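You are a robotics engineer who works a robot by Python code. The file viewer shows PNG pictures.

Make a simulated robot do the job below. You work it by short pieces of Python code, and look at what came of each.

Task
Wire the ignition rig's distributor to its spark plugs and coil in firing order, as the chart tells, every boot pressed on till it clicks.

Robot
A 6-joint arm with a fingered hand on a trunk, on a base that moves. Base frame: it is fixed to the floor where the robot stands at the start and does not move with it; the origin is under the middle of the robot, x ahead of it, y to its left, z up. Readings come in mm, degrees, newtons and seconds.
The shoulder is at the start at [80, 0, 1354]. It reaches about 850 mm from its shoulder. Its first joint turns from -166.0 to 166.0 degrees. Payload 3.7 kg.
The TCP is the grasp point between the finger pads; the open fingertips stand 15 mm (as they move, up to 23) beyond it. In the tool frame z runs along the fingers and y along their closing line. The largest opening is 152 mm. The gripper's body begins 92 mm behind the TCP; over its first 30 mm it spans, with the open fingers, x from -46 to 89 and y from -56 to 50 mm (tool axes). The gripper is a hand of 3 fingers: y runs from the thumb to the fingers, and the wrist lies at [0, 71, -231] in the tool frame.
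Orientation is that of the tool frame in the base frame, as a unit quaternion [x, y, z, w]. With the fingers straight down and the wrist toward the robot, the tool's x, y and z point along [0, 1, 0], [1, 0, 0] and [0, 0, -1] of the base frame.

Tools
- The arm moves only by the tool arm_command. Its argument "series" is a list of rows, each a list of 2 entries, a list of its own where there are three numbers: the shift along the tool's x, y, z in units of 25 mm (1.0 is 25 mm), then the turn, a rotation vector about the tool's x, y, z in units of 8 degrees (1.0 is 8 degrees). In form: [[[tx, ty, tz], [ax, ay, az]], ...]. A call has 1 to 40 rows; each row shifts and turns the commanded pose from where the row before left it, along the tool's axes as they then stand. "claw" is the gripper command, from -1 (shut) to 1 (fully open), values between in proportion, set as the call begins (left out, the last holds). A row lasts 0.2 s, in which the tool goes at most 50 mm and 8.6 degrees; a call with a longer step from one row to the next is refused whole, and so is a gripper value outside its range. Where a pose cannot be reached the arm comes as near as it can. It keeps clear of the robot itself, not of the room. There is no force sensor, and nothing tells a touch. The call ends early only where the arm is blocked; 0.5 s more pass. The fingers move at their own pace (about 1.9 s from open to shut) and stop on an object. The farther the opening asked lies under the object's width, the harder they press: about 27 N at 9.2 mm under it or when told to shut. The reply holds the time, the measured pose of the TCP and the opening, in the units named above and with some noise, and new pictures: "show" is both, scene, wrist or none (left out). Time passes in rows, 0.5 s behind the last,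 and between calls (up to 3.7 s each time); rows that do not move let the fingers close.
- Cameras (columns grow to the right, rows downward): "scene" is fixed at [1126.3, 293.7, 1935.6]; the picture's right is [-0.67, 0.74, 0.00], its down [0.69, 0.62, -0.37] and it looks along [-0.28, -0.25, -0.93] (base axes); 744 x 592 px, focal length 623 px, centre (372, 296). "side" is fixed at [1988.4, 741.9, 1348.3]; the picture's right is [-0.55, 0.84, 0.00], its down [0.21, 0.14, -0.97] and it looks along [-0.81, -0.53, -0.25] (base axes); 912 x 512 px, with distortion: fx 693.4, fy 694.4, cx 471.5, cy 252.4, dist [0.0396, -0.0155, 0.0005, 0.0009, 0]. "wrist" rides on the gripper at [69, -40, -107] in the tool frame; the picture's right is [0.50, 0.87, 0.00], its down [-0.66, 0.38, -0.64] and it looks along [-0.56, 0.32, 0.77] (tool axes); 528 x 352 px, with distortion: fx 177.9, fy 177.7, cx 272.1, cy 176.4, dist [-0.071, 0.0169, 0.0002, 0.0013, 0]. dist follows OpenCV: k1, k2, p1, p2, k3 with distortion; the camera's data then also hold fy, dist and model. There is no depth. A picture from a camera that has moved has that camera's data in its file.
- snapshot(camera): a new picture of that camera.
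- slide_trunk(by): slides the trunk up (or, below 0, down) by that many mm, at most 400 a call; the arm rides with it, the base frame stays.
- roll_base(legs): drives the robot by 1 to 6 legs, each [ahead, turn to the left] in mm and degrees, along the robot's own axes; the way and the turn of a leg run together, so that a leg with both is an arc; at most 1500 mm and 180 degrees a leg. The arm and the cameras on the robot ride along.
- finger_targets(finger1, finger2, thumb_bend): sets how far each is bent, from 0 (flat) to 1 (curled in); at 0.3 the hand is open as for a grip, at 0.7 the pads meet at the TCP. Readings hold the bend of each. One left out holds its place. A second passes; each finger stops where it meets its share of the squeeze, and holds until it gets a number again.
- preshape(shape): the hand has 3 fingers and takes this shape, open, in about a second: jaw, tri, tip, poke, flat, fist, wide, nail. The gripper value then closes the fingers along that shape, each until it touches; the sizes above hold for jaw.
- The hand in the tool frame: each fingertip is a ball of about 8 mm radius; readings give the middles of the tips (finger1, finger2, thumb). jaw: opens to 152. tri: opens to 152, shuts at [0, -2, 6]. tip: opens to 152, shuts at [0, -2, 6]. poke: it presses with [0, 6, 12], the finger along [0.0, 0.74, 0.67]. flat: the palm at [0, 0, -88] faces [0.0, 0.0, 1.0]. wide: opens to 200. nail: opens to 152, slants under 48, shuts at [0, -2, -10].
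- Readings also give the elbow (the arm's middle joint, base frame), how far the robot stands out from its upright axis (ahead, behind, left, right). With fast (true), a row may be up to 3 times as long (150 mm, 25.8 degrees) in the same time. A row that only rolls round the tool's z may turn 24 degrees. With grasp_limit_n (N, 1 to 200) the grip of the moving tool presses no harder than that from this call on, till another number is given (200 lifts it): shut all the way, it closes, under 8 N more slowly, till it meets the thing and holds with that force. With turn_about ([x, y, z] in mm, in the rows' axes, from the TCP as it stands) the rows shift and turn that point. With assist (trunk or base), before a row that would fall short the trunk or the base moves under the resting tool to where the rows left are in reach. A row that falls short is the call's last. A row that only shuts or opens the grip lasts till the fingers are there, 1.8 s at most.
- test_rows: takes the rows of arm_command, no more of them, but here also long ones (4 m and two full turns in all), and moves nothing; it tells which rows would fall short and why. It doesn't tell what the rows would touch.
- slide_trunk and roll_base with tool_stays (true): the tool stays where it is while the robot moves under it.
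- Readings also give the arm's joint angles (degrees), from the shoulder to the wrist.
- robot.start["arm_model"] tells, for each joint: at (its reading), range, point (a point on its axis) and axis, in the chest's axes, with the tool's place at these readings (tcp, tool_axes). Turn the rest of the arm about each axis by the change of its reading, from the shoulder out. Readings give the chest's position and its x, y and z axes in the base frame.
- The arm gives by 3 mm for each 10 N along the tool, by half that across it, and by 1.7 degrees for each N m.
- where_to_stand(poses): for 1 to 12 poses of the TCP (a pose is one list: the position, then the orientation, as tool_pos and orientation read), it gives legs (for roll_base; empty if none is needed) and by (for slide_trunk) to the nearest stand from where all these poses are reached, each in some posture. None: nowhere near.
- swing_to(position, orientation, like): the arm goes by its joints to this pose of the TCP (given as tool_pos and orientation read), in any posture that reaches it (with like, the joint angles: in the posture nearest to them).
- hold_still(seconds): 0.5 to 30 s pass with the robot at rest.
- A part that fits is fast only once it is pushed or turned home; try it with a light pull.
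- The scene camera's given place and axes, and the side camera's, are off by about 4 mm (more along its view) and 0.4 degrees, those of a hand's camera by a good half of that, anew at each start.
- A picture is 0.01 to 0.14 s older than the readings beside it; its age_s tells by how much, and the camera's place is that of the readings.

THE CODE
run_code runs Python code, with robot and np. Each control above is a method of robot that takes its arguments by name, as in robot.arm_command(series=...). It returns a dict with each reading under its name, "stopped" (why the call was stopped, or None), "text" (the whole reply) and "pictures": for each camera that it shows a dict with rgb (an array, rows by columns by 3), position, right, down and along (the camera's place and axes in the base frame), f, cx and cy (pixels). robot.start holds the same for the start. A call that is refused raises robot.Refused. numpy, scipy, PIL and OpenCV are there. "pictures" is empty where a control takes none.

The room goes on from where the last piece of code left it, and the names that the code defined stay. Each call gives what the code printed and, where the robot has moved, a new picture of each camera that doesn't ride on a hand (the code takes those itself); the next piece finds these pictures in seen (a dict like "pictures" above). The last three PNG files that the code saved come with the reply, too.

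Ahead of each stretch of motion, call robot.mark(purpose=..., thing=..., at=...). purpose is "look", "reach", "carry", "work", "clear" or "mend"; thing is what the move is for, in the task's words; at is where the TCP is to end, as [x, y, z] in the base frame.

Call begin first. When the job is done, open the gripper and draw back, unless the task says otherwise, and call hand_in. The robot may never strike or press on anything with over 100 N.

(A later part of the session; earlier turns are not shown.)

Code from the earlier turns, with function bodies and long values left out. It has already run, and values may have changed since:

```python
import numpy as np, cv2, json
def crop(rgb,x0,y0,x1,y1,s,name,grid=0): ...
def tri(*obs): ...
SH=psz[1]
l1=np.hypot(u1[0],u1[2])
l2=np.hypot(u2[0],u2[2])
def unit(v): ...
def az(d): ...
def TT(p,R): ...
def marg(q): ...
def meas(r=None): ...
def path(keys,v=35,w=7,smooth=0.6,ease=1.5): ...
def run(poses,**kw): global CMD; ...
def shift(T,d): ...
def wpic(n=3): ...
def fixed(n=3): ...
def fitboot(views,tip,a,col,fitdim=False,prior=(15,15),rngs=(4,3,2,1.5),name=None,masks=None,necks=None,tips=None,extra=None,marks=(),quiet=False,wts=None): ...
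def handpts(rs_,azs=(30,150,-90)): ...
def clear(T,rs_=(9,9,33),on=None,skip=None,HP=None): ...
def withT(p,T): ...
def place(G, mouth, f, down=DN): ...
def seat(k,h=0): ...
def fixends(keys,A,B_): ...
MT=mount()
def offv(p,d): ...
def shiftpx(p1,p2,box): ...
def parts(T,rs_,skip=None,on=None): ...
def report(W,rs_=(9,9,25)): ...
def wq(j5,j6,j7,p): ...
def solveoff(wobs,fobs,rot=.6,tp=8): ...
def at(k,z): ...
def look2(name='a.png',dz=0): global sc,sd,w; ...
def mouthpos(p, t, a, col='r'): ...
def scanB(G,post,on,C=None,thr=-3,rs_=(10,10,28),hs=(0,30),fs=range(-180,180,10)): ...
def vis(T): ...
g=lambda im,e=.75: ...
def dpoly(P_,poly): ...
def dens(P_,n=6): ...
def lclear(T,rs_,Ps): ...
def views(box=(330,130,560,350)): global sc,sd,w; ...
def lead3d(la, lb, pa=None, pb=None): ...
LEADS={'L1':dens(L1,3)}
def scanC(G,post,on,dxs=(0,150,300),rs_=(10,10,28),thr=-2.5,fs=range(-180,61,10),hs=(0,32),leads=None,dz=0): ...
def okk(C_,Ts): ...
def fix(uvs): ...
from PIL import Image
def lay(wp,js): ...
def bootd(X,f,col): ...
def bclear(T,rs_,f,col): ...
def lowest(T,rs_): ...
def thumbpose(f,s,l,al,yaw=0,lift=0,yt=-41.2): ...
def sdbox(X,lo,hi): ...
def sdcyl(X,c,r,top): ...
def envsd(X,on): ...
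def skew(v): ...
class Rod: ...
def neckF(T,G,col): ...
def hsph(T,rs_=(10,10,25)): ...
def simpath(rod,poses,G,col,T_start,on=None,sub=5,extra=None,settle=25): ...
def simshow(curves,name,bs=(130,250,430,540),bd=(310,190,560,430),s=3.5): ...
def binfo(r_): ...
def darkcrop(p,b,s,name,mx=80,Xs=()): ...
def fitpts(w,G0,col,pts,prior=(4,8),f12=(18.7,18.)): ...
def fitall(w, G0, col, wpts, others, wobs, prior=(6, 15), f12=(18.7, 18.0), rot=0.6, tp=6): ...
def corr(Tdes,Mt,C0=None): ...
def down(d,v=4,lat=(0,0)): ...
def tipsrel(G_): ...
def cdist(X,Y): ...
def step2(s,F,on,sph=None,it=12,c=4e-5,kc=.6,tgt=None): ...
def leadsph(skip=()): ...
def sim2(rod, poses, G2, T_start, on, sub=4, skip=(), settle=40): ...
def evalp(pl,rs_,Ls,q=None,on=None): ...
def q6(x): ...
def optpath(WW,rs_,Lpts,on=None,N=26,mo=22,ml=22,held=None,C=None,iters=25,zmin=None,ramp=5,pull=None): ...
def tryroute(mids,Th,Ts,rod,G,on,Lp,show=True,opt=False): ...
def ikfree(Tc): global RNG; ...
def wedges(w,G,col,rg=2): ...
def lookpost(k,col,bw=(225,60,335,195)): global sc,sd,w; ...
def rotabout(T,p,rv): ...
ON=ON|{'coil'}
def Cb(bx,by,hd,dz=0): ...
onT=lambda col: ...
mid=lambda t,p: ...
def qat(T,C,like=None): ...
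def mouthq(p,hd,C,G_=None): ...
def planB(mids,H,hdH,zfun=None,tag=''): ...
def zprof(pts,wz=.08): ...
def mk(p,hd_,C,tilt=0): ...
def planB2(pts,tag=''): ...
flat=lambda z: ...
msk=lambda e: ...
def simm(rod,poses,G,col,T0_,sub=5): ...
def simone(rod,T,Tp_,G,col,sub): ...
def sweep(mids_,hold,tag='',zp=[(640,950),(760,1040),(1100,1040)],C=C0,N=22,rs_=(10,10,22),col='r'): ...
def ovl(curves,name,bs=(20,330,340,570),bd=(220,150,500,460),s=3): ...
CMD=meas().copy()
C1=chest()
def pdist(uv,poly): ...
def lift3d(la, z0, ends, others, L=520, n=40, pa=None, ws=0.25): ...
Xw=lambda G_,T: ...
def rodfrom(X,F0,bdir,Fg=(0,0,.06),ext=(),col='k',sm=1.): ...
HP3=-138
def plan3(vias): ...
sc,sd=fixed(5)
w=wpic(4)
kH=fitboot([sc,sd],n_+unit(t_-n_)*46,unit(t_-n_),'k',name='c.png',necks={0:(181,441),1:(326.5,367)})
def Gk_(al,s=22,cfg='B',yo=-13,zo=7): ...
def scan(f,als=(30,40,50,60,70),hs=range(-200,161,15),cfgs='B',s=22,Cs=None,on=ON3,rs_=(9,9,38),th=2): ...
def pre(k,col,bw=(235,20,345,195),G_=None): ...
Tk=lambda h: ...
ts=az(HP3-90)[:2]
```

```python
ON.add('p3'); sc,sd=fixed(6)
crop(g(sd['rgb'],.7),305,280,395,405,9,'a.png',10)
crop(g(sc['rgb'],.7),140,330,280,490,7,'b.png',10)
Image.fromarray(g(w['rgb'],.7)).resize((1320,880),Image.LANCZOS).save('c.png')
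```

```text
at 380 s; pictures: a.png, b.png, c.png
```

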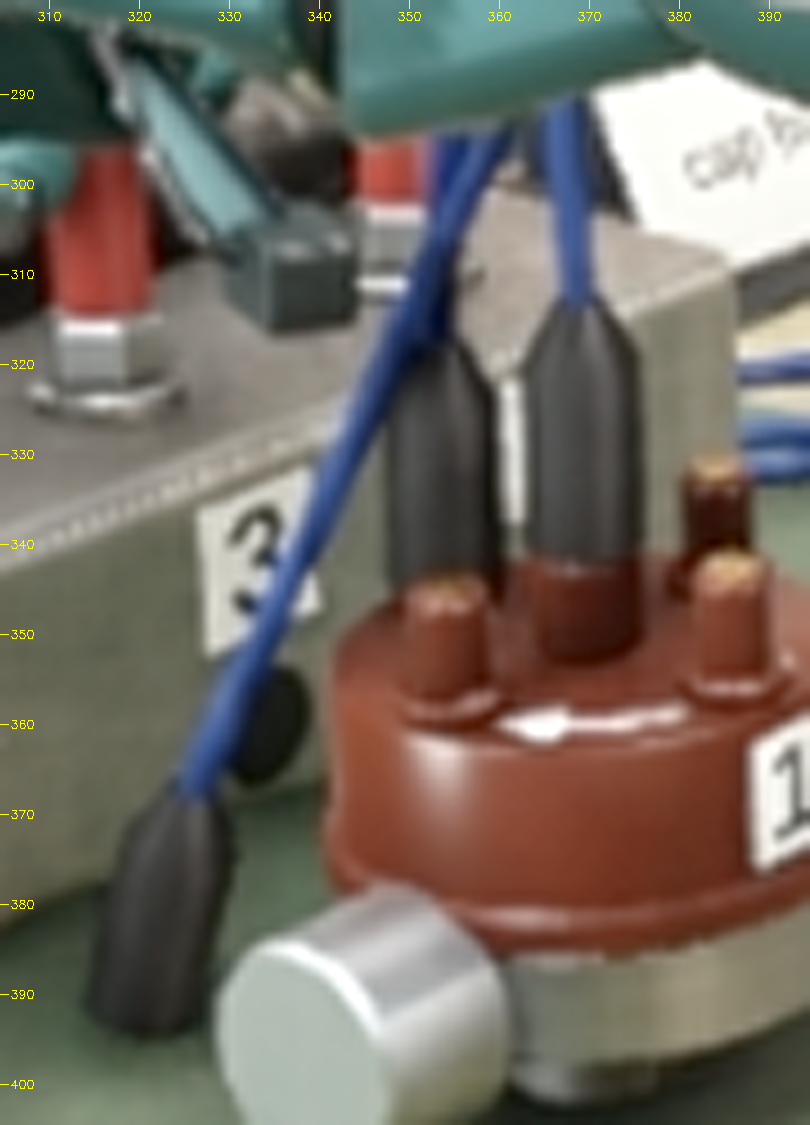

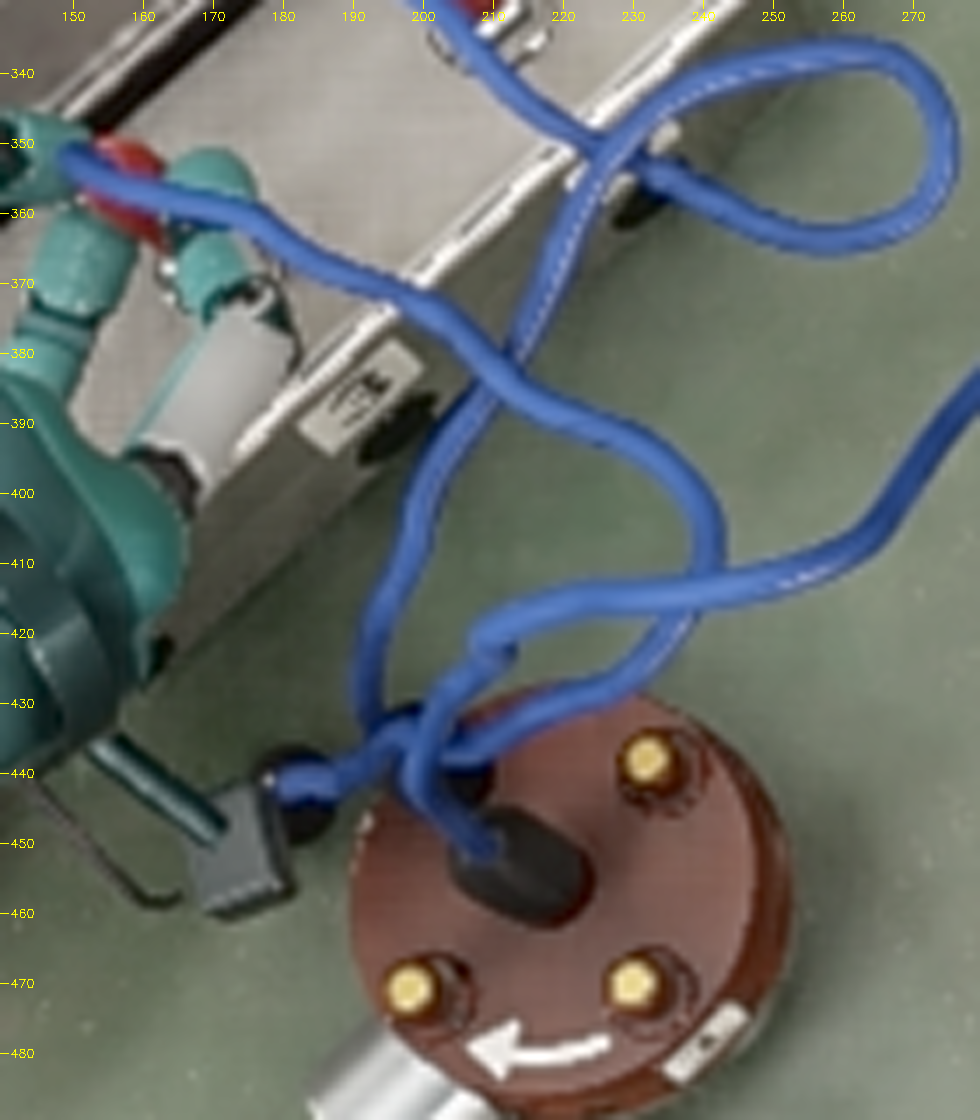

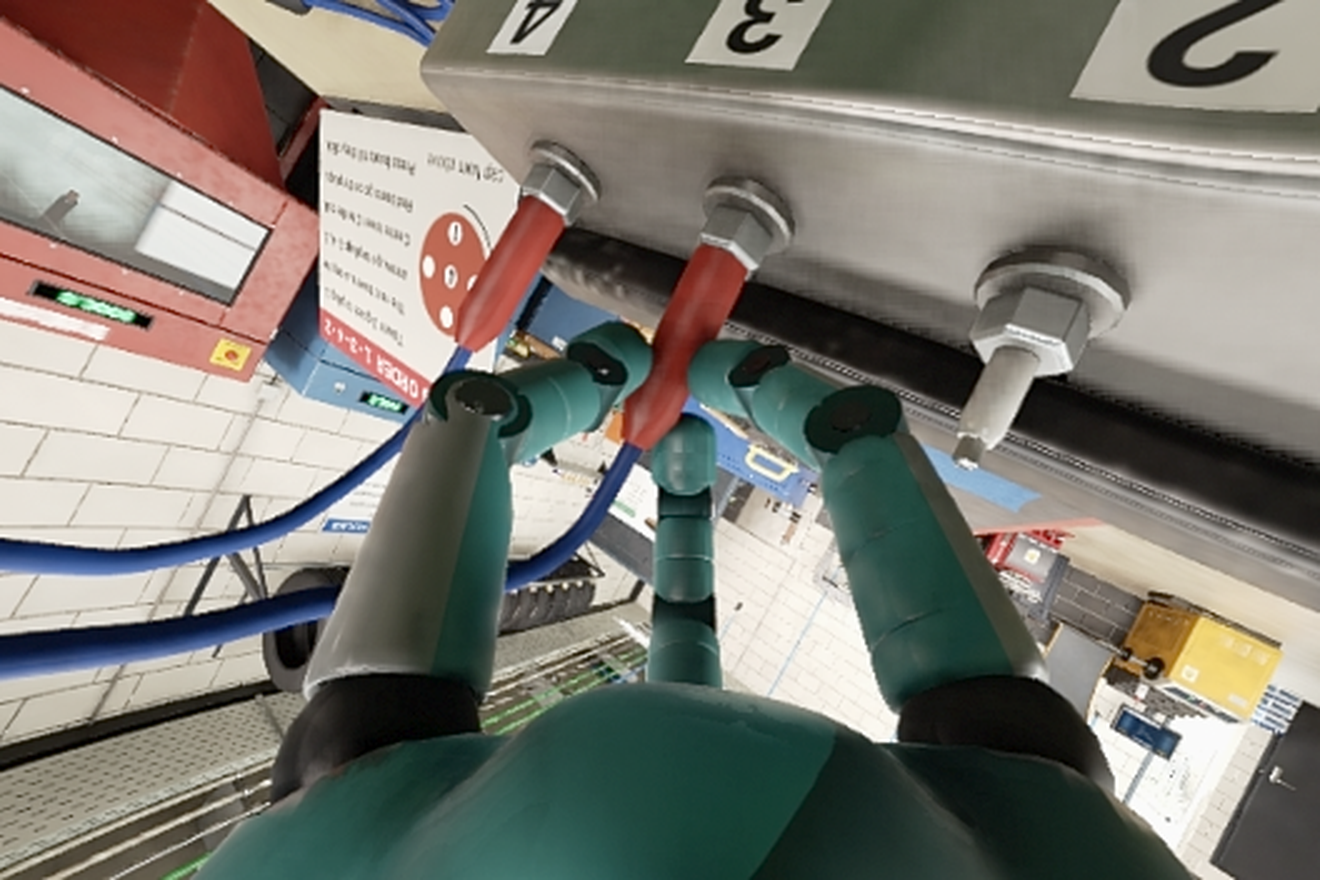

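```python
laB=[(151,352),(156,356),(165,358),(175,360),(183,366),(195,370),(205,376),(211,383),(220,389),(231,393),(238,400),(241,408),(239,417),(233,424),(228,428),(218,431),(209,436),(203,437),(197,434),(192,437),(187,441),(182,441)]
zB=[1020,1040,1055,1062,1068,1075,1082,1085,1085,1082,1075,1065,1055,1045,1038,1025,1012,1000,975,950,915,890]
sl_=[(375,275),(366,285),(359,294),(355,301),(351,310),(345,324),(338,340),(331,356),(326,368)]
wl=[(256,178),(245,200),(228,220),(203,232),(170,236),(130,241),(85,250),(40,257),(0,262),(-80,268)]
nk=tri((sc,(180.5,441)),(sd,(326,368)))[0]
XB=lift3d(laB,zB,(seat('p3',66),nk),[(withT(w,meas()@MT),wl,0,.25),(sd,sl_,.8,1)],n=60,ws=.2)
kH=fitboot([sc,sd],kH[0],kH[1],'k',necks={0:(180.5,441),1:(326,368)}); print(XB[-14:].round().tolist())
ovl([XB,LEADS['L1'],LEADS['L2']],'a.png',bs=(120,300,330,500),bd=(290,200,470,410),s=4.5)
```

```text
len 520 cost 9.8 [[1152, -141, 993], [1154, -119, 1035], [1147, -103, 1043], [1139, -87, 1049], [1137, -71, 1054], [1132, -56, 1059], [1128, -38, 1069], [1126, -18, 1085], [1126, 0, 1098], [1123, 15, 1104], [1118, 28, 1105], [1118, 40, 1100], [1122, 49, 1089], [1133, 51, 1073], [1146, 48, 1059], [1158, 41, 1047], [1170, 33, 1038], [1183, 25, 1030], [1191, 8, 1010], [1206, -11, 967], [1225, -44, 883]]
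tip [1235.4  -52.3  831.5] az 337.5 el -77.8 a [ 19.6  -8.1 -97.7] [(25, 0.89), (63, 0.34)]
[[1170.0, 33.0, 1038.0], [1174.0, 30.0, 1036.0], [1179.0, 28.0, 1033.0], [1183.0, 25.0, 1030.0], [1186.0, 21.0, 1026.0], [1189.0, 15.0, 1019.0], [1191.0, 8.0, 1010.0], [1195.0, 2.0, 999.0], [1200.0, -4.0, 985.0], [1206.0, -11.0, 967.0], [1212.0, -18.0, 945.0], [1218.0, -29.0, 918.0], [1225.0, -44.0, 883.0], [1227.0, -48.0, 875.0]]
at 380 s; pictures: a.png
```

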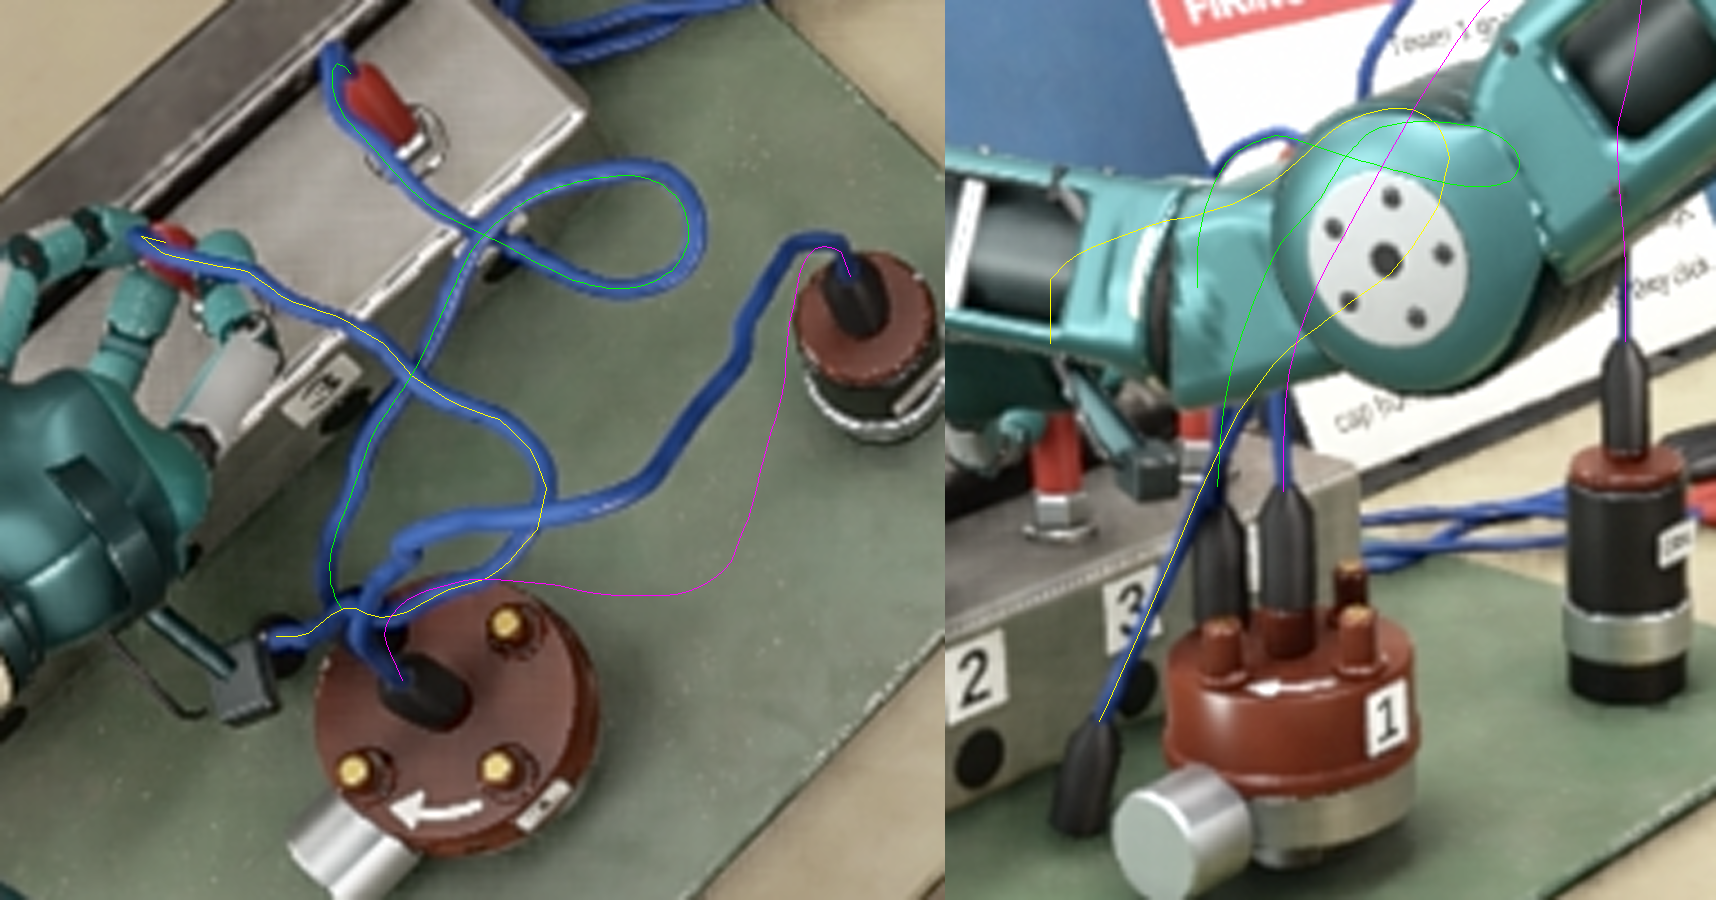

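```python
L2old=np.array(LEADS['L2']); 
tail=dens(XB[-9:])[::-1]; dt=np.r_[0,np.cumsum(np.linalg.norm(np.diff(tail,axis=0),axis=1))]
def tailat(d): 
    p=np.array([np.interp(d,dt,tail[:,j]) for j in range(3)]); q_=np.array([np.interp(d+8,dt,tail[:,j]) for j in range(3)]); return p,unit(p-q_)
Cs={'1170':C1,'1170d':Cb(1168,440,0,-120),'1300':Cb(1300,440,0)}
for d in (12,25,40,55,70):
    p,a_=tailat(d); print('d',d,p.round(),a_.round(2))
    for cfg in 'BA':
        for al in (-15,0,15,30,45,60):
            G_=Gk_(al,0,cfg,yo=-9,zo=4); o=[]
            for h in range(-210,151,10):
                T=place(G_,p,h,a_); c=clear(T,(9,9,28))
                if c[0]>1.5:
                    ok=[k for k,C in Cs.items() if qat(T,C) is not None]
                    if ok: o.append((h,int(c[0]),c[2],'/'.join(ok)))
            if o: print('  ',cfg,al,o)
```

```text
d 12 [1225.  -43.  885.] [ 0.2 -0.4 -0.9]
   B 45 [(-210, 7, 'th', '1170/1300'), (150, 7, 'th', '1170/1300')]
   B 60 [(130, 4, 'f2', '1300')]
   A 15 [(140, 3, 'f1', '1170d')]
   A 30 [(120, 5, 'f1', '1170d')]
   A 45 [(110, 3, 'f1', '1170/1170d/1300')]
   A 60 [(70, 4, 'th', '1170/1300'), (80, 8, 'cam', '1170/1300'), (90, 6, 'f1', '1170/1300')]
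d 25 [1222.  -38.  897.] [ 0.2 -0.4 -0.9]
   A 30 [(110, 4, 'f1', '1170d')]
   A 45 [(100, 4, 'f1', '1170/1300')]
   A 60 [(80, 4, 'th', '1170/1300'), (90, 3, 'f1', '1170/1300')]
d 40 [1220.  -32.  911.] [ 0.2 -0.4 -0.9]
   A 45 [(90, 1, 'th', '1170'), (100, 2, 'f1', '1170/1300')]
   A 60 [(90, 2, 'th', '1170/1300')]
d 55 [1217.  -26.  924.] [ 0.2 -0.4 -0.9]
   A 30 [(120, 6, 'f2', '1170/1170d/1300'), (130, 3, 'f2', '1170/1170d/1300')]
   A 45 [(110, 4, 'th', '1170/1300'), (120, 6, 'f1', '1170/1300'), (130, 4, 'f1', '1170/1170d/1300'), (140, 2, 'f1', '1170/1170d/1300')]
   A 60 [(110, 4, 'th', '1170/1300'), (120, 3, 'f1', '1170/1170d/1300'), (130, 2, 'f1', '1170/1170d/1300')]
d 70 [1214.  -21.  938.] [ 0.2 -0.4 -0.9]
   A 0 [(140, 2, 'f1', '1170d')]
   A 15 [(130, 3, 'f1', '1170d/1300')]
   A 30 [(130, 2, 'f1', '1170/1170d/1300')]
   A 45 [(120, 1, 'th', '1170/1300'), (130, 2, 'f1', '1170/1170d/1300')]
   A 60 [(120, 2, 'th', '1170/1300')]
at 380 s; pictures: none, as the robot has not moved
```

```python
la2=[(208,447),(201,443),(199,439),(202,430),(209,421),(215,416),(228,414),(245,414),(260,410),(267,402),(275,390),(284,380),(286,372),(291,361),(297,353),(303,352),(307,356)]
# the coil lead is back near its first shape; depth from that shape
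Lo=np.array([[1195,24,991],[1180,25,1050],[1165,35,1105],[1150,52,1150],[1135,75,1185],[1115,92,1198],[1095,88,1180],[1070,72,1145],[1045,56,1105],[1020,45,1065],[1003,42,1020]])
X2=lift3d(la2,[995,1030,1055,1090,1130,1160,1180,1195,1195,1185,1160,1130,1110,1085,1060,1035,1010],(seat('C',46),seat('coil',46)),[(sd,[(368,312),(367,290),(370,265),(388,225),(390,212),(398,200),(410,184),(422,174),(434,172),(440,178),(440,200),(446,240),(449,262),(449,280)],0,1)],n=40)
LEADS['L2']=X2; LP=np.vstack([dens(v) for v in LEADS.values()])
from scipy.optimize import minimize
rsP=(9,9,27)
def ppose(x):
    p,a_=tailat(x[3]); return rotabout(place(Gk_(x[1],0,'B',yo=-9,zo=4),p,x[0],a_),p,np.zeros(3)) if abs(x[2])<1e-9 else (lambda T:rotabout(T,p,T[:3,2]*x[2]))(place(Gk_(x[1],0,'B',yo=-9,zo=4),p,x[0],a_))
for d in (4,9,14):
  for al in (25,35,45,55):
    o=[]
    for h in range(125,181,5):
        T=ppose((h,al,0,d)); c=clear(T,rsP); q_=qat(T,C1)
        if c[0]>1: o.append((h,round(c[0]),c[1][:4],c[2],round(lclear(T,rsP,LP)),None if q_ is None else round(marg(q_))))
    print(d,al,o)
```

```text
len 530 cost 10.2 [[1199, 26, 974], [1195, 23, 1023], [1181, 23, 1062], [1161, 41, 1126], [1146, 58, 1161], [1134, 76, 1185], [1123, 89, 1195], [1111, 97, 1195], [1095, 95, 1186], [1079, 84, 1160], [1060, 75, 1127], [1043, 62, 1111], [1023, 51, 1090], [1002, 43, 1041]]
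4 25 []
4 35 [(155, 4, 'bloc', 'f1', 42, None)]
4 45 [(145, 2, 'bloc', 'f1', 32, None), (150, 5, 'bloc', 'f1', 33, 4), (155, 5, 'can', 'th', 34, None), (160, 2, 'can', 'th', 34, None)]
4 55 [(125, 3, 'bloc', 'f1', 17, 5), (130, 4, 'bloc', 'f1', 18, 2), (135, 6, 'bloc', 'f1', 20, None), (140, 8, 'bloc', 'f1', 21, None), (145, 10, 'bloc', 'f1', 22, None), (150, 8, 'can', 'th', 23, None), (155, 5, 'cap', 'th', 24, None), (160, 2, 'cap', 'th', 24, None)]
9 25 [(155, 2, 'bloc', 'f1', 47, None), (160, 2, 'can', 'th', 48, None)]
9 35 [(150, 2, 'bloc', 'f1', 39, None), (155, 5, 'bloc', 'f1', 40, None), (160, 4, 'can', 'th', 40, None)]
9 45 [(140, 2, 'bloc', 'f1', 30, None), (145, 4, 'bloc', 'f1', 31, None), (150, 7, 'bloc', 'f1', 32, None), (155, 7, 'cap', 'th', 32, None), (160, 4, 'cap', 'th', 33, None), (165, 2, 'cap', 'th', 34, None)]
9 55 [(125, 6, 'bloc', 'f1', 18, 5), (130, 7, 'bloc', 'f1', 19, 1), (135, 8, 'bloc', 'f1', 20, None), (140, 10, 'bloc', 'f1', 21, None), (145, 9, 'cap', 'th', 22, None), (150, 7, 'cap', 'th', 23, None), (155, 4, 'cap', 'th', 23, None), (160, 1, 'cap', 'th', 24, None)]
14 25 [(155, 4, 'bloc', 'f1', 43, None), (160, 4, 'cap', 'th', 44, None), (165, 1, 'can', 'th', 45, None)]
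14 35 [(150, 4, 'bloc', 'f1', 35, None), (155, 6, 'cap', 'th', 36, None), (160, 4, 'cap', 'th', 36, None), (165, 2, 'cap', 'th', 37, None)]
14 45 [(125, 2, 'bloc', 'f1', 24, None), (130, 3, 'bloc', 'f1', 25, None), (135, 5, 'bloc', 'f1', 26, None), (140, 6, 'bloc', 'f1', 27, None), (145, 8, 'cap', 'th', 28, None), (150, 7, 'cap', 'th', 28, 1), (155, 5, 'cap', 'th', 29, None), (160, 3, 'cap', 'th', 30, None)]
14 55 [(125, 5, 'T3', 'f2', 15, 1), (130, 6, 'T3', 'f2', 16, None), (135, 8, 'T3', 'f2', 17, None), (140, 9, 'T3', 'f2', 18, None), (145, 7, 'cap', 'th', 19, None), (150, 5, 'cap', 'th', 20, None), (155, 2, 'cap', 'th', 21, None)]
at 380 s; pictures: none, as the robot has not moved
```

```python
for x in [(150,45,0,9),(155,35,0,9),(140,55,0,9)]:
    T=ppose(x); print(x,T[:3,2].round(2),T[:3,0].round(2),(T[:3,:3]@[0,71,-231]+T[:3,3]).round())
    for nm,C in (('now',C1),('+100',Cb(1168,440,0,100)),('-100',Cb(1168,440,0,-100)),('1270',Cb(1270,440,0)),('1070',Cb(1070,440,0)),('1350',Cb(1350,440,0))):
        print('   ',nm,[q.round().tolist() for q in ikfree(np.linalg.inv(C)@T)][:4])
```

```text
(150, 45, 0, 9) [-0.5  0.  -0.9] [ 0.7 -0.6 -0.4] [1301. -111. 1109.]
    now []
    +100 []
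    -100 [[85.0, 52.0, 0.0, 53.0, -1.0, -138.0, 47.0]]
    1270 [[95.0, 56.0, 0.0, 24.0, -7.0, -112.0, 36.0], [95.0, 65.0, 0.0, 3.0, -6.0, -100.0, 38.0]]
    1070 []
    1350 []
(155, 35, 0, 9) [-0.6  0.  -0.8] [ 0.7 -0.5 -0.6] [1343. -121. 1087.]
    now []
    +100 []
    -100 [[80.0, 57.0, 0.0, 39.0, -10.0, -133.0, 48.0]]
    1270 []
    1070 []
    1350 []
(140, 55, 0, 9) [-0.3 -0.  -1. ] [ 0.7 -0.7 -0.2] [1244. -101. 1123.]
    now [[91.0, 50.0, 0.0, 40.0, 11.0, -118.0, 48.0]]
    +100 []
    -100 [[90.0, 50.0, 0.0, 61.0, 15.0, -139.0, 54.0]]
    1270 [[101.0, 52.0, 0.0, 34.0, 5.0, -117.0, 36.0]]
    1070 [[80.0, 51.0, 0.0, 36.0, 16.0, -114.0, 59.0]]
    1350 []
at 380 s; pictures: none, as the robot has not moved
```

```python
def pposeA(h,al,d,ro=0):
    p,a_=tailat(d); T=place(Gk_(al,0,'A',yo=-9,zo=4),p,h,a_); return rotabout(T,p,T[:3,2]*ro)
for d in (3,9,15):
  for al in (15,25,35,45,55,65):
    o=[]
    for h in range(60,171,5):
        T=pposeA(h,al,d); c=clear(T,rsP); q_=qat(T,C1)
        if c[0]>2: o.append((h,round(c[0]),c[1][:4],c[2],round(lclear(T,rsP,LP)),None if q_ is None else round(marg(q_))))
    if o: print(d,al,o)
print('T2')
for al in (15,30,45,60):
    for s_ in (24,55):
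        o=[]
        for h in range(-250,-60,10):
            T=place(Gk_(al,s_,'A'),seat('T2',-4),h); c=clear(T,(10,10,26),skip='T2'); q_=qat(T,C1)
            if c[0]>0 and q_ is not None: o.append((h,round(c[0]),c[1][:4],c[2],round(lclear(T,rsP,LP)),round(marg(q_))))
        print(al,s_,o)
```

```text
3 15 [(150, 3, 'cap', 'f1', 63, None)]
3 25 [(120, 3, 'bloc', 'th', 44, None), (125, 4, 'bloc', 'th', 46, None), (130, 5, 'bloc', 'th', 48, None), (135, 4, 'cap', 'f1', 50, None), (140, 2, 'cap', 'f1', 51, None)]
3 35 [(110, 6, 'bloc', 'f2', 19, None), (115, 8, 'cap', 'f1', 20, None), (120, 6, 'cap', 'f1', 22, None), (125, 4, 'cap', 'f1', 23, 22), (130, 2, 'cap', 'f1', 25, 28)]
3 45 [(95, 2, 'bloc', 'f2', 2, None), (100, 5, 'bloc', 'f2', 1, None), (105, 8, 'cap', 'f1', 0, 23), (110, 6, 'cap', 'f1', -1, 22), (115, 3, 'cap', 'f1', -1, 22)]
3 55 [(70, 2, 'bloc', 'f2', 8, 14), (75, 3, 'bloc', 'f2', 8, 14), (80, 5, 'bloc', 'f2', 6, 13), (85, 7, 'bloc', 'f2', 5, 13), (90, 8, 'bloc', 'f2', 4, 14), (95, 7, 'cap', 'f1', 3, 15), (100, 4, 'cap', 'f1', 2, 16)]
3 65 [(80, 4, 'C', 'cam', -1, 9), (85, 6, 'C', 'cam', 0, 11), (90, 5, 'cap', 'f1', 1, 13)]
9 15 [(140, 4, 'bloc', 'th', 60, None), (145, 3, 'cap', 'f1', 60, None)]
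9 25 [(120, 5, 'p2', 'palm', 47, None), (125, 6, 'cap', 'f1', 49, None), (130, 4, 'cap', 'f1', 51, None), (135, 3, 'cap', 'f1', 53, None)]
9 35 [(105, 4, 'bloc', 'f2', 18, None), (110, 8, 'cap', 'f1', 20, None), (115, 6, 'cap', 'f1', 22, None), (120, 4, 'cap', 'f1', 24, None), (125, 2, 'cap', 'f1', 26, None)]
9 45 [(90, 3, 'bloc', 'f2', -2, None), (95, 5, 'bloc', 'f2', -3, None), (100, 8, 'bloc', 'f2', -4, None), (105, 6, 'cap', 'f1', -3, 22), (110, 4, 'cap', 'f1', -2, 21), (115, 2, 'cap', 'f1', -1, 21)]
9 55 [(65, 4, 'cap', 'th', 4, 14), (70, 6, 'bloc', 'f2', 4, 13), (75, 7, 'bloc', 'f2', 2, 12), (80, 8, 'bloc', 'f2', 1, 12), (85, 10, 'bloc', 'f2', 0, 12), (90, 9, 'cap', 'f1', -1, 13), (95, 6, 'cap', 'f1', -1, 14), (100, 4, 'cap', 'f1', -4, 15)]
9 65 [(75, 3, 'C', 'cam', -2, 6), (80, 5, 'C', 'cam', 0, 8), (85, 7, 'C', 'cam', 2, 9), (90, 5, 'cap', 'f1', 3, 11), (95, 2, 'cap', 'f1', 2, 13)]
15 15 [(135, 5, 'cap', 'f1', 56, None), (140, 3, 'cap', 'f1', 56, None)]
15 25 [(115, 6, 'p2', 'palm', 43, None), (120, 6, 'cap', 'f1', 45, None), (125, 4, 'cap', 'f1', 48, None), (130, 2, 'cap', 'f1', 49, None)]
15 35 [(100, 6, 'bloc', 'f2', 14, None), (105, 8, 'cap', 'f1', 16, None), (110, 6, 'cap', 'f1', 18, None), (115, 4, 'cap', 'f1', 20, None)]
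15 45 [(70, 2, 'bloc', 'f2', 4, None), (75, 3, 'bloc', 'f2', 1, None), (80, 5, 'bloc', 'f2', -1, None), (85, 6, 'bloc', 'f2', -3, None), (90, 8, 'bloc', 'f2', -5, None), (95, 8, 'cap', 'f1', -6, None), (100, 6, 'cap', 'f1', -6, 16), (105, 4, 'cap', 'f1', -6, 19), (110, 2, 'cap', 'f1', -5, 19)]
15 55 [(65, 2, 'cap', 'th', 5, 10), (70, 5, 'cap', 'th', 2, 10), (75, 7, 'cap', 'th', 0, 9), (80, 9, 'cap', 'th', -1, 10), (85, 9, 'cap', 'f1', -3, 10), (90, 7, 'cap', 'f1', -4, 11), (95, 5, 'cap', 'f1', -3, 12), (100, 3, 'cap', 'f1', -4, 14)]
15 65 [(75, 4, 'cap', 'th', -4, 5), (80, 6, 'C', 'cam', -2, 6), (85, 7, 'cap', 'f1', 0, 8), (90, 4, 'cap', 'f1', 2, 10)]
T2
15 24 [(-200, 4, 'cap', 'f2', 40, 19), (-190, 3, 'cap', 'f2', 40, 8), (-180, 2, 'cap', 'f2', 38, 2)]
15 55 [(-210, 13, 'C', 'th', 22, 16), (-200, 15, 'C', 'th', 24, 9), (-190, 17, 'C', 'th', 26, 1), (-150, 12, 'C', 'f1', 17, 5), (-140, 9, 'C', 'f1', 14, 13), (-130, 7, 'C', 'f1', 12, 25), (-120, 5, 'C', 'f2', 9, 28), (-110, 2, 'C', 'f2', 7, 22)]
30 24 [(-220, 8, 'cap', 'f2', 29, 15), (-210, 8, 'cap', 'f2', 34, 16), (-200, 7, 'cap', 'f2', 38, 10), (-190, 7, 'cap', 'f2', 37, 2), (-160, 4, 'cap', 'f2', 26, 3), (-150, 3, 'cap', 'f2', 22, 12), (-140, 2, 'cap', 'f2', 18, 7), (-130, 1, 'cap', 'f2', 14, 27)]
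30 55 [(-220, 10, 'C', 'th', 19, 10), (-210, 13, 'C', 'th', 21, 12), (-200, 15, 'C', 'th', 24, 3), (-170, 15, 'C', 'f1', 22, 1), (-160, 12, 'C', 'f1', 19, 9), (-150, 10, 'C', 'f1', 16, 17), (-140, 7, 'C', 'f1', 13, 1), (-130, 5, 'C', 'f1', 10, 21), (-120, 4, 'C', 'f1', 7, 19), (-110, 2, 'C', 'f1', 5, 0), (-100, 0, 'C', 'f1', 3, 20)]
45 24 [(-240, 2, 'T3', 'th', 8, 7), (-230, 6, 'T3', 'th', 16, 8), (-220, 10, 'cap', 'f2', 23, 12), (-210, 10, 'cap', 'f2', 29, 14), (-200, 10, 'cap', 'f2', 34, 6), (-170, 9, 'cap', 'f2', 24, 1), (-160, 9, 'C', 'f1', 20, 11), (-150, 5, 'C', 'f1', 16, 22), (-140, 1, 'C', 'f1', 12, 24)]
45 55 [(-250, 3, 'T3', 'th', 3, 1), (-240, 6, 'C', 'th', 10, 2), (-230, 8, 'C', 'th', 16, 5), (-220, 10, 'C', 'th', 19, 8), (-210, 12, 'C', 'th', 21, 9), (-200, 15, 'C', 'th', 24, 1), (-170, 13, 'C', 'f1', 20, 6), (-160, 10, 'C', 'f1', 17, 15), (-150, 7, 'C', 'f1', 13, 23), (-140, 5, 'C', 'f1', 10, 19), (-130, 3, 'C', 'f1', 7, 16), (-120, 1, 'C', 'f1', 4, 15)]
60 24 [(-240, 1, 'T3', 'th', 1, 4), (-230, 5, 'T3', 'th', 8, 8), (-220, 9, 'T3', 'th', 15, 12), (-210, 12, 'cap', 'f2', 20, 13), (-200, 12, 'cap', 'f2', 24, 5), (-170, 9, 'C', 'f1', 19, 5), (-160, 4, 'C', 'f1', 14, 15)]
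60 55 [(-230, 8, 'C', 'th', 13, 4), (-220, 10, 'C', 'th', 18, 8), (-210, 12, 'C', 'th', 21, 9), (-200, 15, 'C', 'th', 23, 1), (-170, 11, 'C', 'f1', 18, 7), (-160, 8, 'C', 'f1', 14, 17), (-150, 5, 'C', 'f1', 10, 21), (-140, 3, 'C', 'f1', 6, 18)]
at 380 s; pictures: none, as the robot has not moved
```

```python
kH=(np.array([1235.2,-53.5,830.5]),unit(np.array([1235.2,-53.5,830.5])-[1227,-47.5,875.5]))
best=[]
for s_ in (24,28):
  for al in (30,35,40,45,50,55):
    o=[]
    for h in range(90,186,5):
        bb=None
        for ro in (-10,0,10):
            T=place(Gk_(al,s_,'A',yo=-14.5,zo=6),kH[0],h,kH[1]); T=rotabout(T,kH[0]-kH[1]*s_,T[:3,2]*ro); c=clear(T,(9,9,36)); q_=qat(T,C1)
            if q_ is not None and (bb is None or c[0]>bb[1]): bb=(h,c[0],ro,c[1][:4],c[2],round(lclear(T,(9,9,36),LP)),round(marg(q_)))
        if bb and bb[1]>-1: o.append(bb)
    print(s_,al,o)
```

```text
24 30 []
24 35 []
24 40 []
24 45 []
24 50 []
24 55 [(130, 2.9, 10, 'bloc', 'th', 14, 16), (135, 1.3, 10, 'bloc', 'th', 15, 30), (140, 0.2, 10, 'bloc', 'th', 16, 31), (145, -0.5, 10, 'bloc', 'th', 17, 32)]
28 30 []
28 35 []
28 40 []
28 45 []
28 50 []
28 55 [(130, 3.4, 10, 'bloc', 'th', 14, 23), (135, 1.8, 10, 'bloc', 'th', 15, 29), (140, 0.7, 10, 'bloc', 'th', 16, 30), (145, -0.3, 10, 'cap', 'f1', 16, 32)]
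at 380 s; pictures: none, as the robot has not moved
```

```python
rsK=(9,9,35); HPK=handpts(rsK)
def bposeA(h,al,ro,s_=26,cfg='A'):
    T=place(Gk_(al,s_,cfg,yo=-14.2,zo=6),kH[0],h,kH[1]); return rotabout(T,kH[0]-kH[1]*s_,T[:3,2]*ro)
CD=Cb(1168,440,0,-120); CD[:2,3]=C1[:2,3]
for cfg,hs in (('A',range(90,186,3)),('B',range(120,200,3))):
  for al in (30,35,40,45,50,55,60):
    o=[]
    for ro in (-16,-8,0,8,16):
        bb=None
        for h in hs:
            T=bposeA(h,al,ro,cfg=cfg); c=clear(T,rsK,HP=HPK)
            if bb is None or c[0]>bb[2]: bb=(ro,h,c[0],c[1][:4],c[2],[None if q_ is None else round(marg(q_)) for q_ in (qat(T,C1),qat(T,CD))])
        if bb[2]>0: o.append(bb)
    print(cfg,al,o)
```

```text
A 30 []
A 35 [(16, 168, 0.1, 'cap', 'f1', [40, 19])]
A 40 []
A 45 []
A 50 [(8, 123, 0.3, 'bloc', 'th', [None, 11]), (16, 132, 3.4, 'bloc', 'th', [None, 10])]
A 55 [(-8, 105, 0.5, 'p2', 'palm', [None, 8]), (0, 114, 2.1, 'bloc', 'th', [None, 8]), (8, 123, 4.1, 'bloc', 'th', [None, 8]), (16, 129, 7.4, 'bloc', 'f2', [None, 8])]
A 60 [(-16, 96, 5.1, 'bloc', 'f2', [None, 6]), (-8, 105, 5.5, 'bloc', 'th', [None, 6]), (0, 114, 6.8, 'bloc', 'th', [22, 7]), (8, 120, 8.3, 'T3', 'cam', [22, 6]), (16, 138, 3.7, 'T3', 'cam', [28, 11])]
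B 30 [(-16, 168, 0.2, 'bloc', 'palm', [None, None])]
B 35 [(-16, 168, 1.9, 'can', 'th', [None, None])]
B 40 [(-16, 165, 4.5, 'can', 'th', [None, None]), (-8, 165, 1.8, 'can', 'th', [None, None])]
B 45 [(-16, 165, 5.2, 'can', 'th', [None, None]), (-8, 165, 2.4, 'can', 'th', [None, None])]
B 50 [(-16, 162, 5.9, 'bloc', 'f1', [None, None]), (-8, 165, 3.2, 'can', 'th', [None, None])]
B 55 [(-16, 162, 4.0, 'cap', 'th', [None, None]), (-8, 165, 4.0, 'can', 'th', [None, None]), (0, 168, 0.9, 'can', 'th', [None, None])]
B 60 [(-16, 156, 2.3, 'bloc', 'f1', [None, None]), (-8, 162, 3.0, 'bloc', 'f1', [None, None]), (0, 168, 2.1, 'can', 'th', [None, None]), (8, 168, 0.2, 'bloc', 'f1', [None, None])]
at 380 s; pictures: none, as the robot has not moved
```

```python
rsT=(23,23,23); HPT=handpts(rsT)
def tpose(f,s_,dx,dy,ro):
    # tool z leans from the boot's axis by (dx,dy) degrees toward +x,+y of the wrist; ro: azimuth of tool x
    a=f[1]; u=unit(np.array([1.,0,0])-a*a[0]); v=np.cross(u,a); v*=np.sign(v[1]); z=unit(a-np.tan(np.radians(dx))*u-np.tan(np.radians(dy))*v); x=unit(az(ro)-z*(az(ro)@z)); R=np.array([x,np.cross(z,x),z]).T
    return TT(f[0]-a*s_-R@[0,0,6],R)
out=[]
for dx in range(-10,41,5):
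    for dy in range(-35,11,5):
        if np.hypot(dx,dy)>36: continue
        for ro in range(0,360,10):
            T=tpose(kH,26,dx,dy,ro); c=clear(T,rsT,HP=HPT)
            if c[0]>1:
                q_=qat(T,C1); out.append((c[0],dx,dy,ro,c[1][:4],c[2],round(lclear(T,rsT,LP)),None if q_ is None else round(marg(q_)),None if q_ is None else q_.round().astype(int).tolist()))
out.sort(key=lambda x:-x[0]); print(len(out))
for o in [o for o in out if o[7] is not None][:25]: print(o)
print(out[:5])
```

```text
14
(2.2, 10, -5, 210, 'can', 'f2', -33, 31, [98, 23, 0, 83, 25, -71, 141])
(2.2, 10, -5, 330, 'can', 'th', 8, 2, [96, 54, 0, 25, 17, -113, 25])
(1.8, 15, -10, 220, 'cap', 'f2', -9, 37, [96, 27, 0, 77, 24, -78, 134])
(1.3, 25, -25, 240, 'cap', 'f2', 51, 29, [92, 44, 0, 47, 20, -86, 121])
[(4.1, 30, -15, 350, 'can', 'th', 53, None, None), (3.7, 25, -20, 350, 'cap', 'th', 50, None, None), (2.2, 10, -5, 210, 'can', 'f2', -33, 31, [98, 23, 0, 83, 25, -71, 141]), (2.2, 10, -5, 330, 'can', 'th', 8, 2, [96, 54, 0, 25, 17, -113, 25]), (2.2, 20, -10, 340, 'can', 'th', 32, None, None)]
at 380 s; pictures: none, as the robot has not moved
```

```python
LB=dens(XB[:-4])
def ext(T): 
    W_=T[:3,:3]@[0,71,-231]+T[:3,3]; return round(np.linalg.norm((np.linalg.inv(C1)@np.r_[W_,1])[:3]-SH)),W_.round()
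print(l1+l2)
for h,al,ro in ((129,55,16),(132,55,14),(126,57,12),(120,60,8),(123,60,8),(114,60,0),(126,60,12),(130,57,16),(120,63,6)):
    T=bposeA(h,al,ro); q_=qat(T,C1); print((h,al,ro),T[:3,2].round(2),None if q_ is None else q_.round(),ext(T),parts(T,rsK),'L',round(lclear(T,rsK,LP)),'B',round(lclear(T,rsK,dens(XB[:-2]))))
    print('      up',[(clear(shift(T,-T[:3,2]*d),rsK)[0],round(lclear(shift(T,-T[:3,2]*d),rsK,LP))) for d in (15,30,50,80)])
```

```text
607.1173928440176
(129, 55, 16) [-0.2  0.3 -0.9] None (616, array([1356.,  -94., 1070.])) {'f1': (14.2, 'can'), 'f2': (7.4, 'block'), 'th': (7.7, 'block'), 'palm': (21.3, 'p2'), 'wrist': (47.9, 'p1'), 'cam': (11.9, 'T3')} L 10 B 14
      up [(6.0, 16), (4.7, 25), (9.8, 37), (21.8, 58)]
(132, 55, 14) [-0.2  0.3 -0.9] [  79.   55.    0.   18.  -48.  -82. -104.] (607, array([1358.,  -83., 1070.])) {'f1': (11.8, 'cap'), 'f2': (12.5, 'block'), 'th': (5.3, 'block'), 'palm': (22.6, 'p2'), 'wrist': (52.9, 'p1'), 'cam': (13.7, 'T3')} L 11 B 16
      up [(5.5, 18), (9.4, 26), (14.2, 38), (22.5, 59)]
(126, 57, 12) [-0.2  0.3 -0.9] None (609, array([1345.,  -92., 1076.])) {'f1': (13.3, 'cap'), 'f2': (9.1, 'block'), 'th': (7.4, 'block'), 'palm': (21.5, 'p2'), 'wrist': (53.2, 'p1'), 'cam': (10.8, 'T3')} L 8 B 13
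      up [(6.3, 13), (6.4, 20), (12.6, 31), (23.5, 51)]
(120, 60, 8) [-0.1  0.3 -0.9] [  82.   53.    0.   24.  -41.  -86. -105.] (604, array([1329.,  -93., 1084.])) {'f1': (11.8, 'cap'), 'f2': (8.4, 'block'), 'th': (9.3, 'block'), 'palm': (19.7, 'p2'), 'wrist': (59.6, 'p1'), 'cam': (8.3, 'T3')} L 4 B 11
      up [(7.0, 8), (7.0, 13), (14.1, 22), (24.4, 40)]
(123, 60, 8) [-0.1  0.3 -0.9] [  81.   49.    0.   33.  -41.  -87. -110.] (599, array([1333.,  -85., 1083.])) {'f1': (9.7, 'cap'), 'f2': (11.5, 'block'), 'th': (8.2, 'block'), 'palm': (22.7, 'p2'), 'wrist': (61.7, 'p1'), 'cam': (9.2, 'T3')} L 5 B 12
      up [(6.6, 8), (10.0, 13), (16.0, 23), (24.9, 41)]
(114, 60, 0) [-0.   0.3 -0.9] [  83.   53.    0.   24.  -38.  -85. -109.] (604, array([1316.,  -96., 1088.])) {'f1': (9.5, 'cap'), 'f2': (8.7, 'block'), 'th': (6.8, 'block'), 'palm': (15.8, 'p2'), 'wrist': (62.7, 'p1'), 'cam': (16.2, 'T3')} L 12 B 17
      up [(3.4, 14), (7.2, 18), (12.7, 25), (21.4, 39)]
(126, 60, 12) [-0.1  0.3 -0.9] [  81.   49.    0.   33.  -43.  -88. -108.] (598, array([1338.,  -83., 1081.])) {'f1': (10.8, 'cap'), 'f2': (11.6, 'block'), 'th': (9.7, 'block'), 'palm': (25.2, 'p2'), 'wrist': (61.0, 'p1'), 'cam': (5.4, 'T3')} L 2 B 8
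      up [(8.9, 6), (9.9, 12), (16.5, 22), (26.5, 41)]
(130, 57, 16) [-0.2  0.3 -0.9] [  79.   55.    0.   18.  -46.  -84. -101.] (607, array([1352.,  -86., 1073.])) {'f1': (13.1, 'can'), 'f2': (10.7, 'block'), 'th': (8.7, 'block'), 'palm': (24.6, 'p2'), 'wrist': (54.0, 'p1'), 'cam': (7.9, 'T3')} L 5 B 10
      up [(8.7, 11), (7.8, 19), (13.6, 31), (25.5, 52)]
(120, 63, 6) [-0.1  0.3 -1. ] [  82.   46.    0.   41.  -39.  -89. -111.] (590, array([1322.,  -80., 1089.])) {'f1': (7.5, 'cap'), 'f2': (13.0, 'block'), 'th': (10.6, 'block'), 'palm': (25.0, 'p2'), 'wrist': (69.2, 'p1'), 'cam': (6.9, 'T3')} L 2 B 10
      up [(8.8, 4), (12.6, 6), (18.2, 14), (27.0, 30)]
at 380 s; pictures: none, as the robot has not moved
```

```python
LEADS['LB']=XB; LPB=np.vstack([LP,dens(XB[:-2])])
TK=bposeA(127,59,12,s_=25); print(parts(TK,(9,9,36.5)),qat(TK,C1).round(),ext(TK))
TKp=shift(TK,-TK[:3,2]*62+[4,0,0]); M=meas()
Tb1=shift(M,-az(HP3)*10+az(HP3+90)*2+[0,0,3]); Tb2=shift(M,-az(HP3)*32+az(HP3+90)*8+[0,0,22])
print(parts(Tb1,(9,9,36),skip='p3'),parts(Tb2,(9,9,36)),round(lclear(Tb2,(9,9,36),LPB)))
W_=[qat(Tb2,C1),(qat(Tb2,C1)+qat(TKp,C1))/2,qat(TKp,C1)]
kk_,Z=optpath(W_,(9,9,36),LPB,N=12,ml=18,mo=18,ramp=5,iters=20)
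kk_=fixends(kk_,Tb2,TKp); dv=CMD[:3,3]-M[:3,3]; dv[2]=0
pk=path([CMD,shift(Tb1,dv)]+[shift(T,dv) for T in kk_],v=22,w=7.5,smooth=.25)
evalp(pk,(9,9,36),{'LP':LPB}); print([T[:3,3].round().astype(int).tolist() for T in pk[::2]])
```

```text
{'f1': (11.2, 'cap'), 'f2': (11.6, 'block'), 'th': (7.9, 'block'), 'palm': (24.7, 'p2'), 'wrist': (58.4, 'p1'), 'cam': (7.2, 'T3')} [  80.   50.    0.   31.  -44.  -87. -108.] (600, array([1342.,  -83., 1078.]))
{'f1': (17.4, 'p2'), 'f2': (54.2, 'cover'), 'th': (57.5, 'T3'), 'palm': (55.8, 'T3'), 'wrist': (107.6, 'p1'), 'cam': (18.7, 'T3')} {'f1': (25.6, 'p2'), 'f2': (23.9, 'p3'), 'th': (24.7, 'p3'), 'palm': (73.0, 'T3'), 'wrist': (130.4, 'p1'), 'cam': (43.1, 'T3')} 25
rows 17 maxstep 7.7 minmarg 5.6 end [  79.2   52.3    0.    37.7  -43.6  -94.6 -113.6]
clear [-1, 13, 24, 26, 29, 24, 20, 17, 17, 19, 23, 25, 22, 19, 18, 19, 19] (-1.4, 'p3', 'f2')
LP [7, 17, 28, 31, 31, 30, 28, 26, 24, 22, 23, 25, 29, 29, 30, 33, 33]
ex 133
[[1170, -137, 979], [1195, -122, 993], [1205, -110, 979], [1214, -97, 966], [1224, -86, 955], [1233, -79, 944], [1243, -73, 934], [1252, -68, 924], [1258, -64, 919]]
at 380 s; pictures: none, as the robot has not moved
```

```python
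robot.mark(purpose='clear',thing='red boot on plug 3',at=Tb2[:3,3].tolist())
r=robot.finger_targets(finger1=.70,finger2=.70,thumb_bend=.55); LAST=r; print(r['fingertips'])
robot.mark(purpose='reach',thing='black boot of the lead from plug 3',at=TK[:3,3].tolist())
r=run(pk); print(r['fingertips'],r['chest position'])
sc,sd=fixed(4); w=wpic(4)
Image.fromarray(g(w['rgb'],.6)).resize((1320,880),Image.LANCZOS).save('c.png')
crop(g(sc['rgb'],.7),90,340,290,520,5,'a.png',20)
crop(g(sd['rgb'],.7),240,240,420,420,6,'b.png',20)
```

```text
[[6.5, 3.1, 5.8], [-9.8, 5.5, 6.0], [-0.7, -45.9, 9.2]]
t 385.0 pos [1257.9, -64.0, 920.1] dev [ 0.  -0.1  1. ] ang [-0.  -0.1 -0.2] q [79.3, 53.0, 0.0, 36.2, -43.4, -93.9, -113.0] stopped None
[[6.5, 3.1, 5.8], [-7.3, 5.0, 6.6], [0.3, -37.2, 7.7]] [1170.2, 442.6, 1352.7]
at 385 s; pictures: scene, side, c.png, a.png, b.png
```

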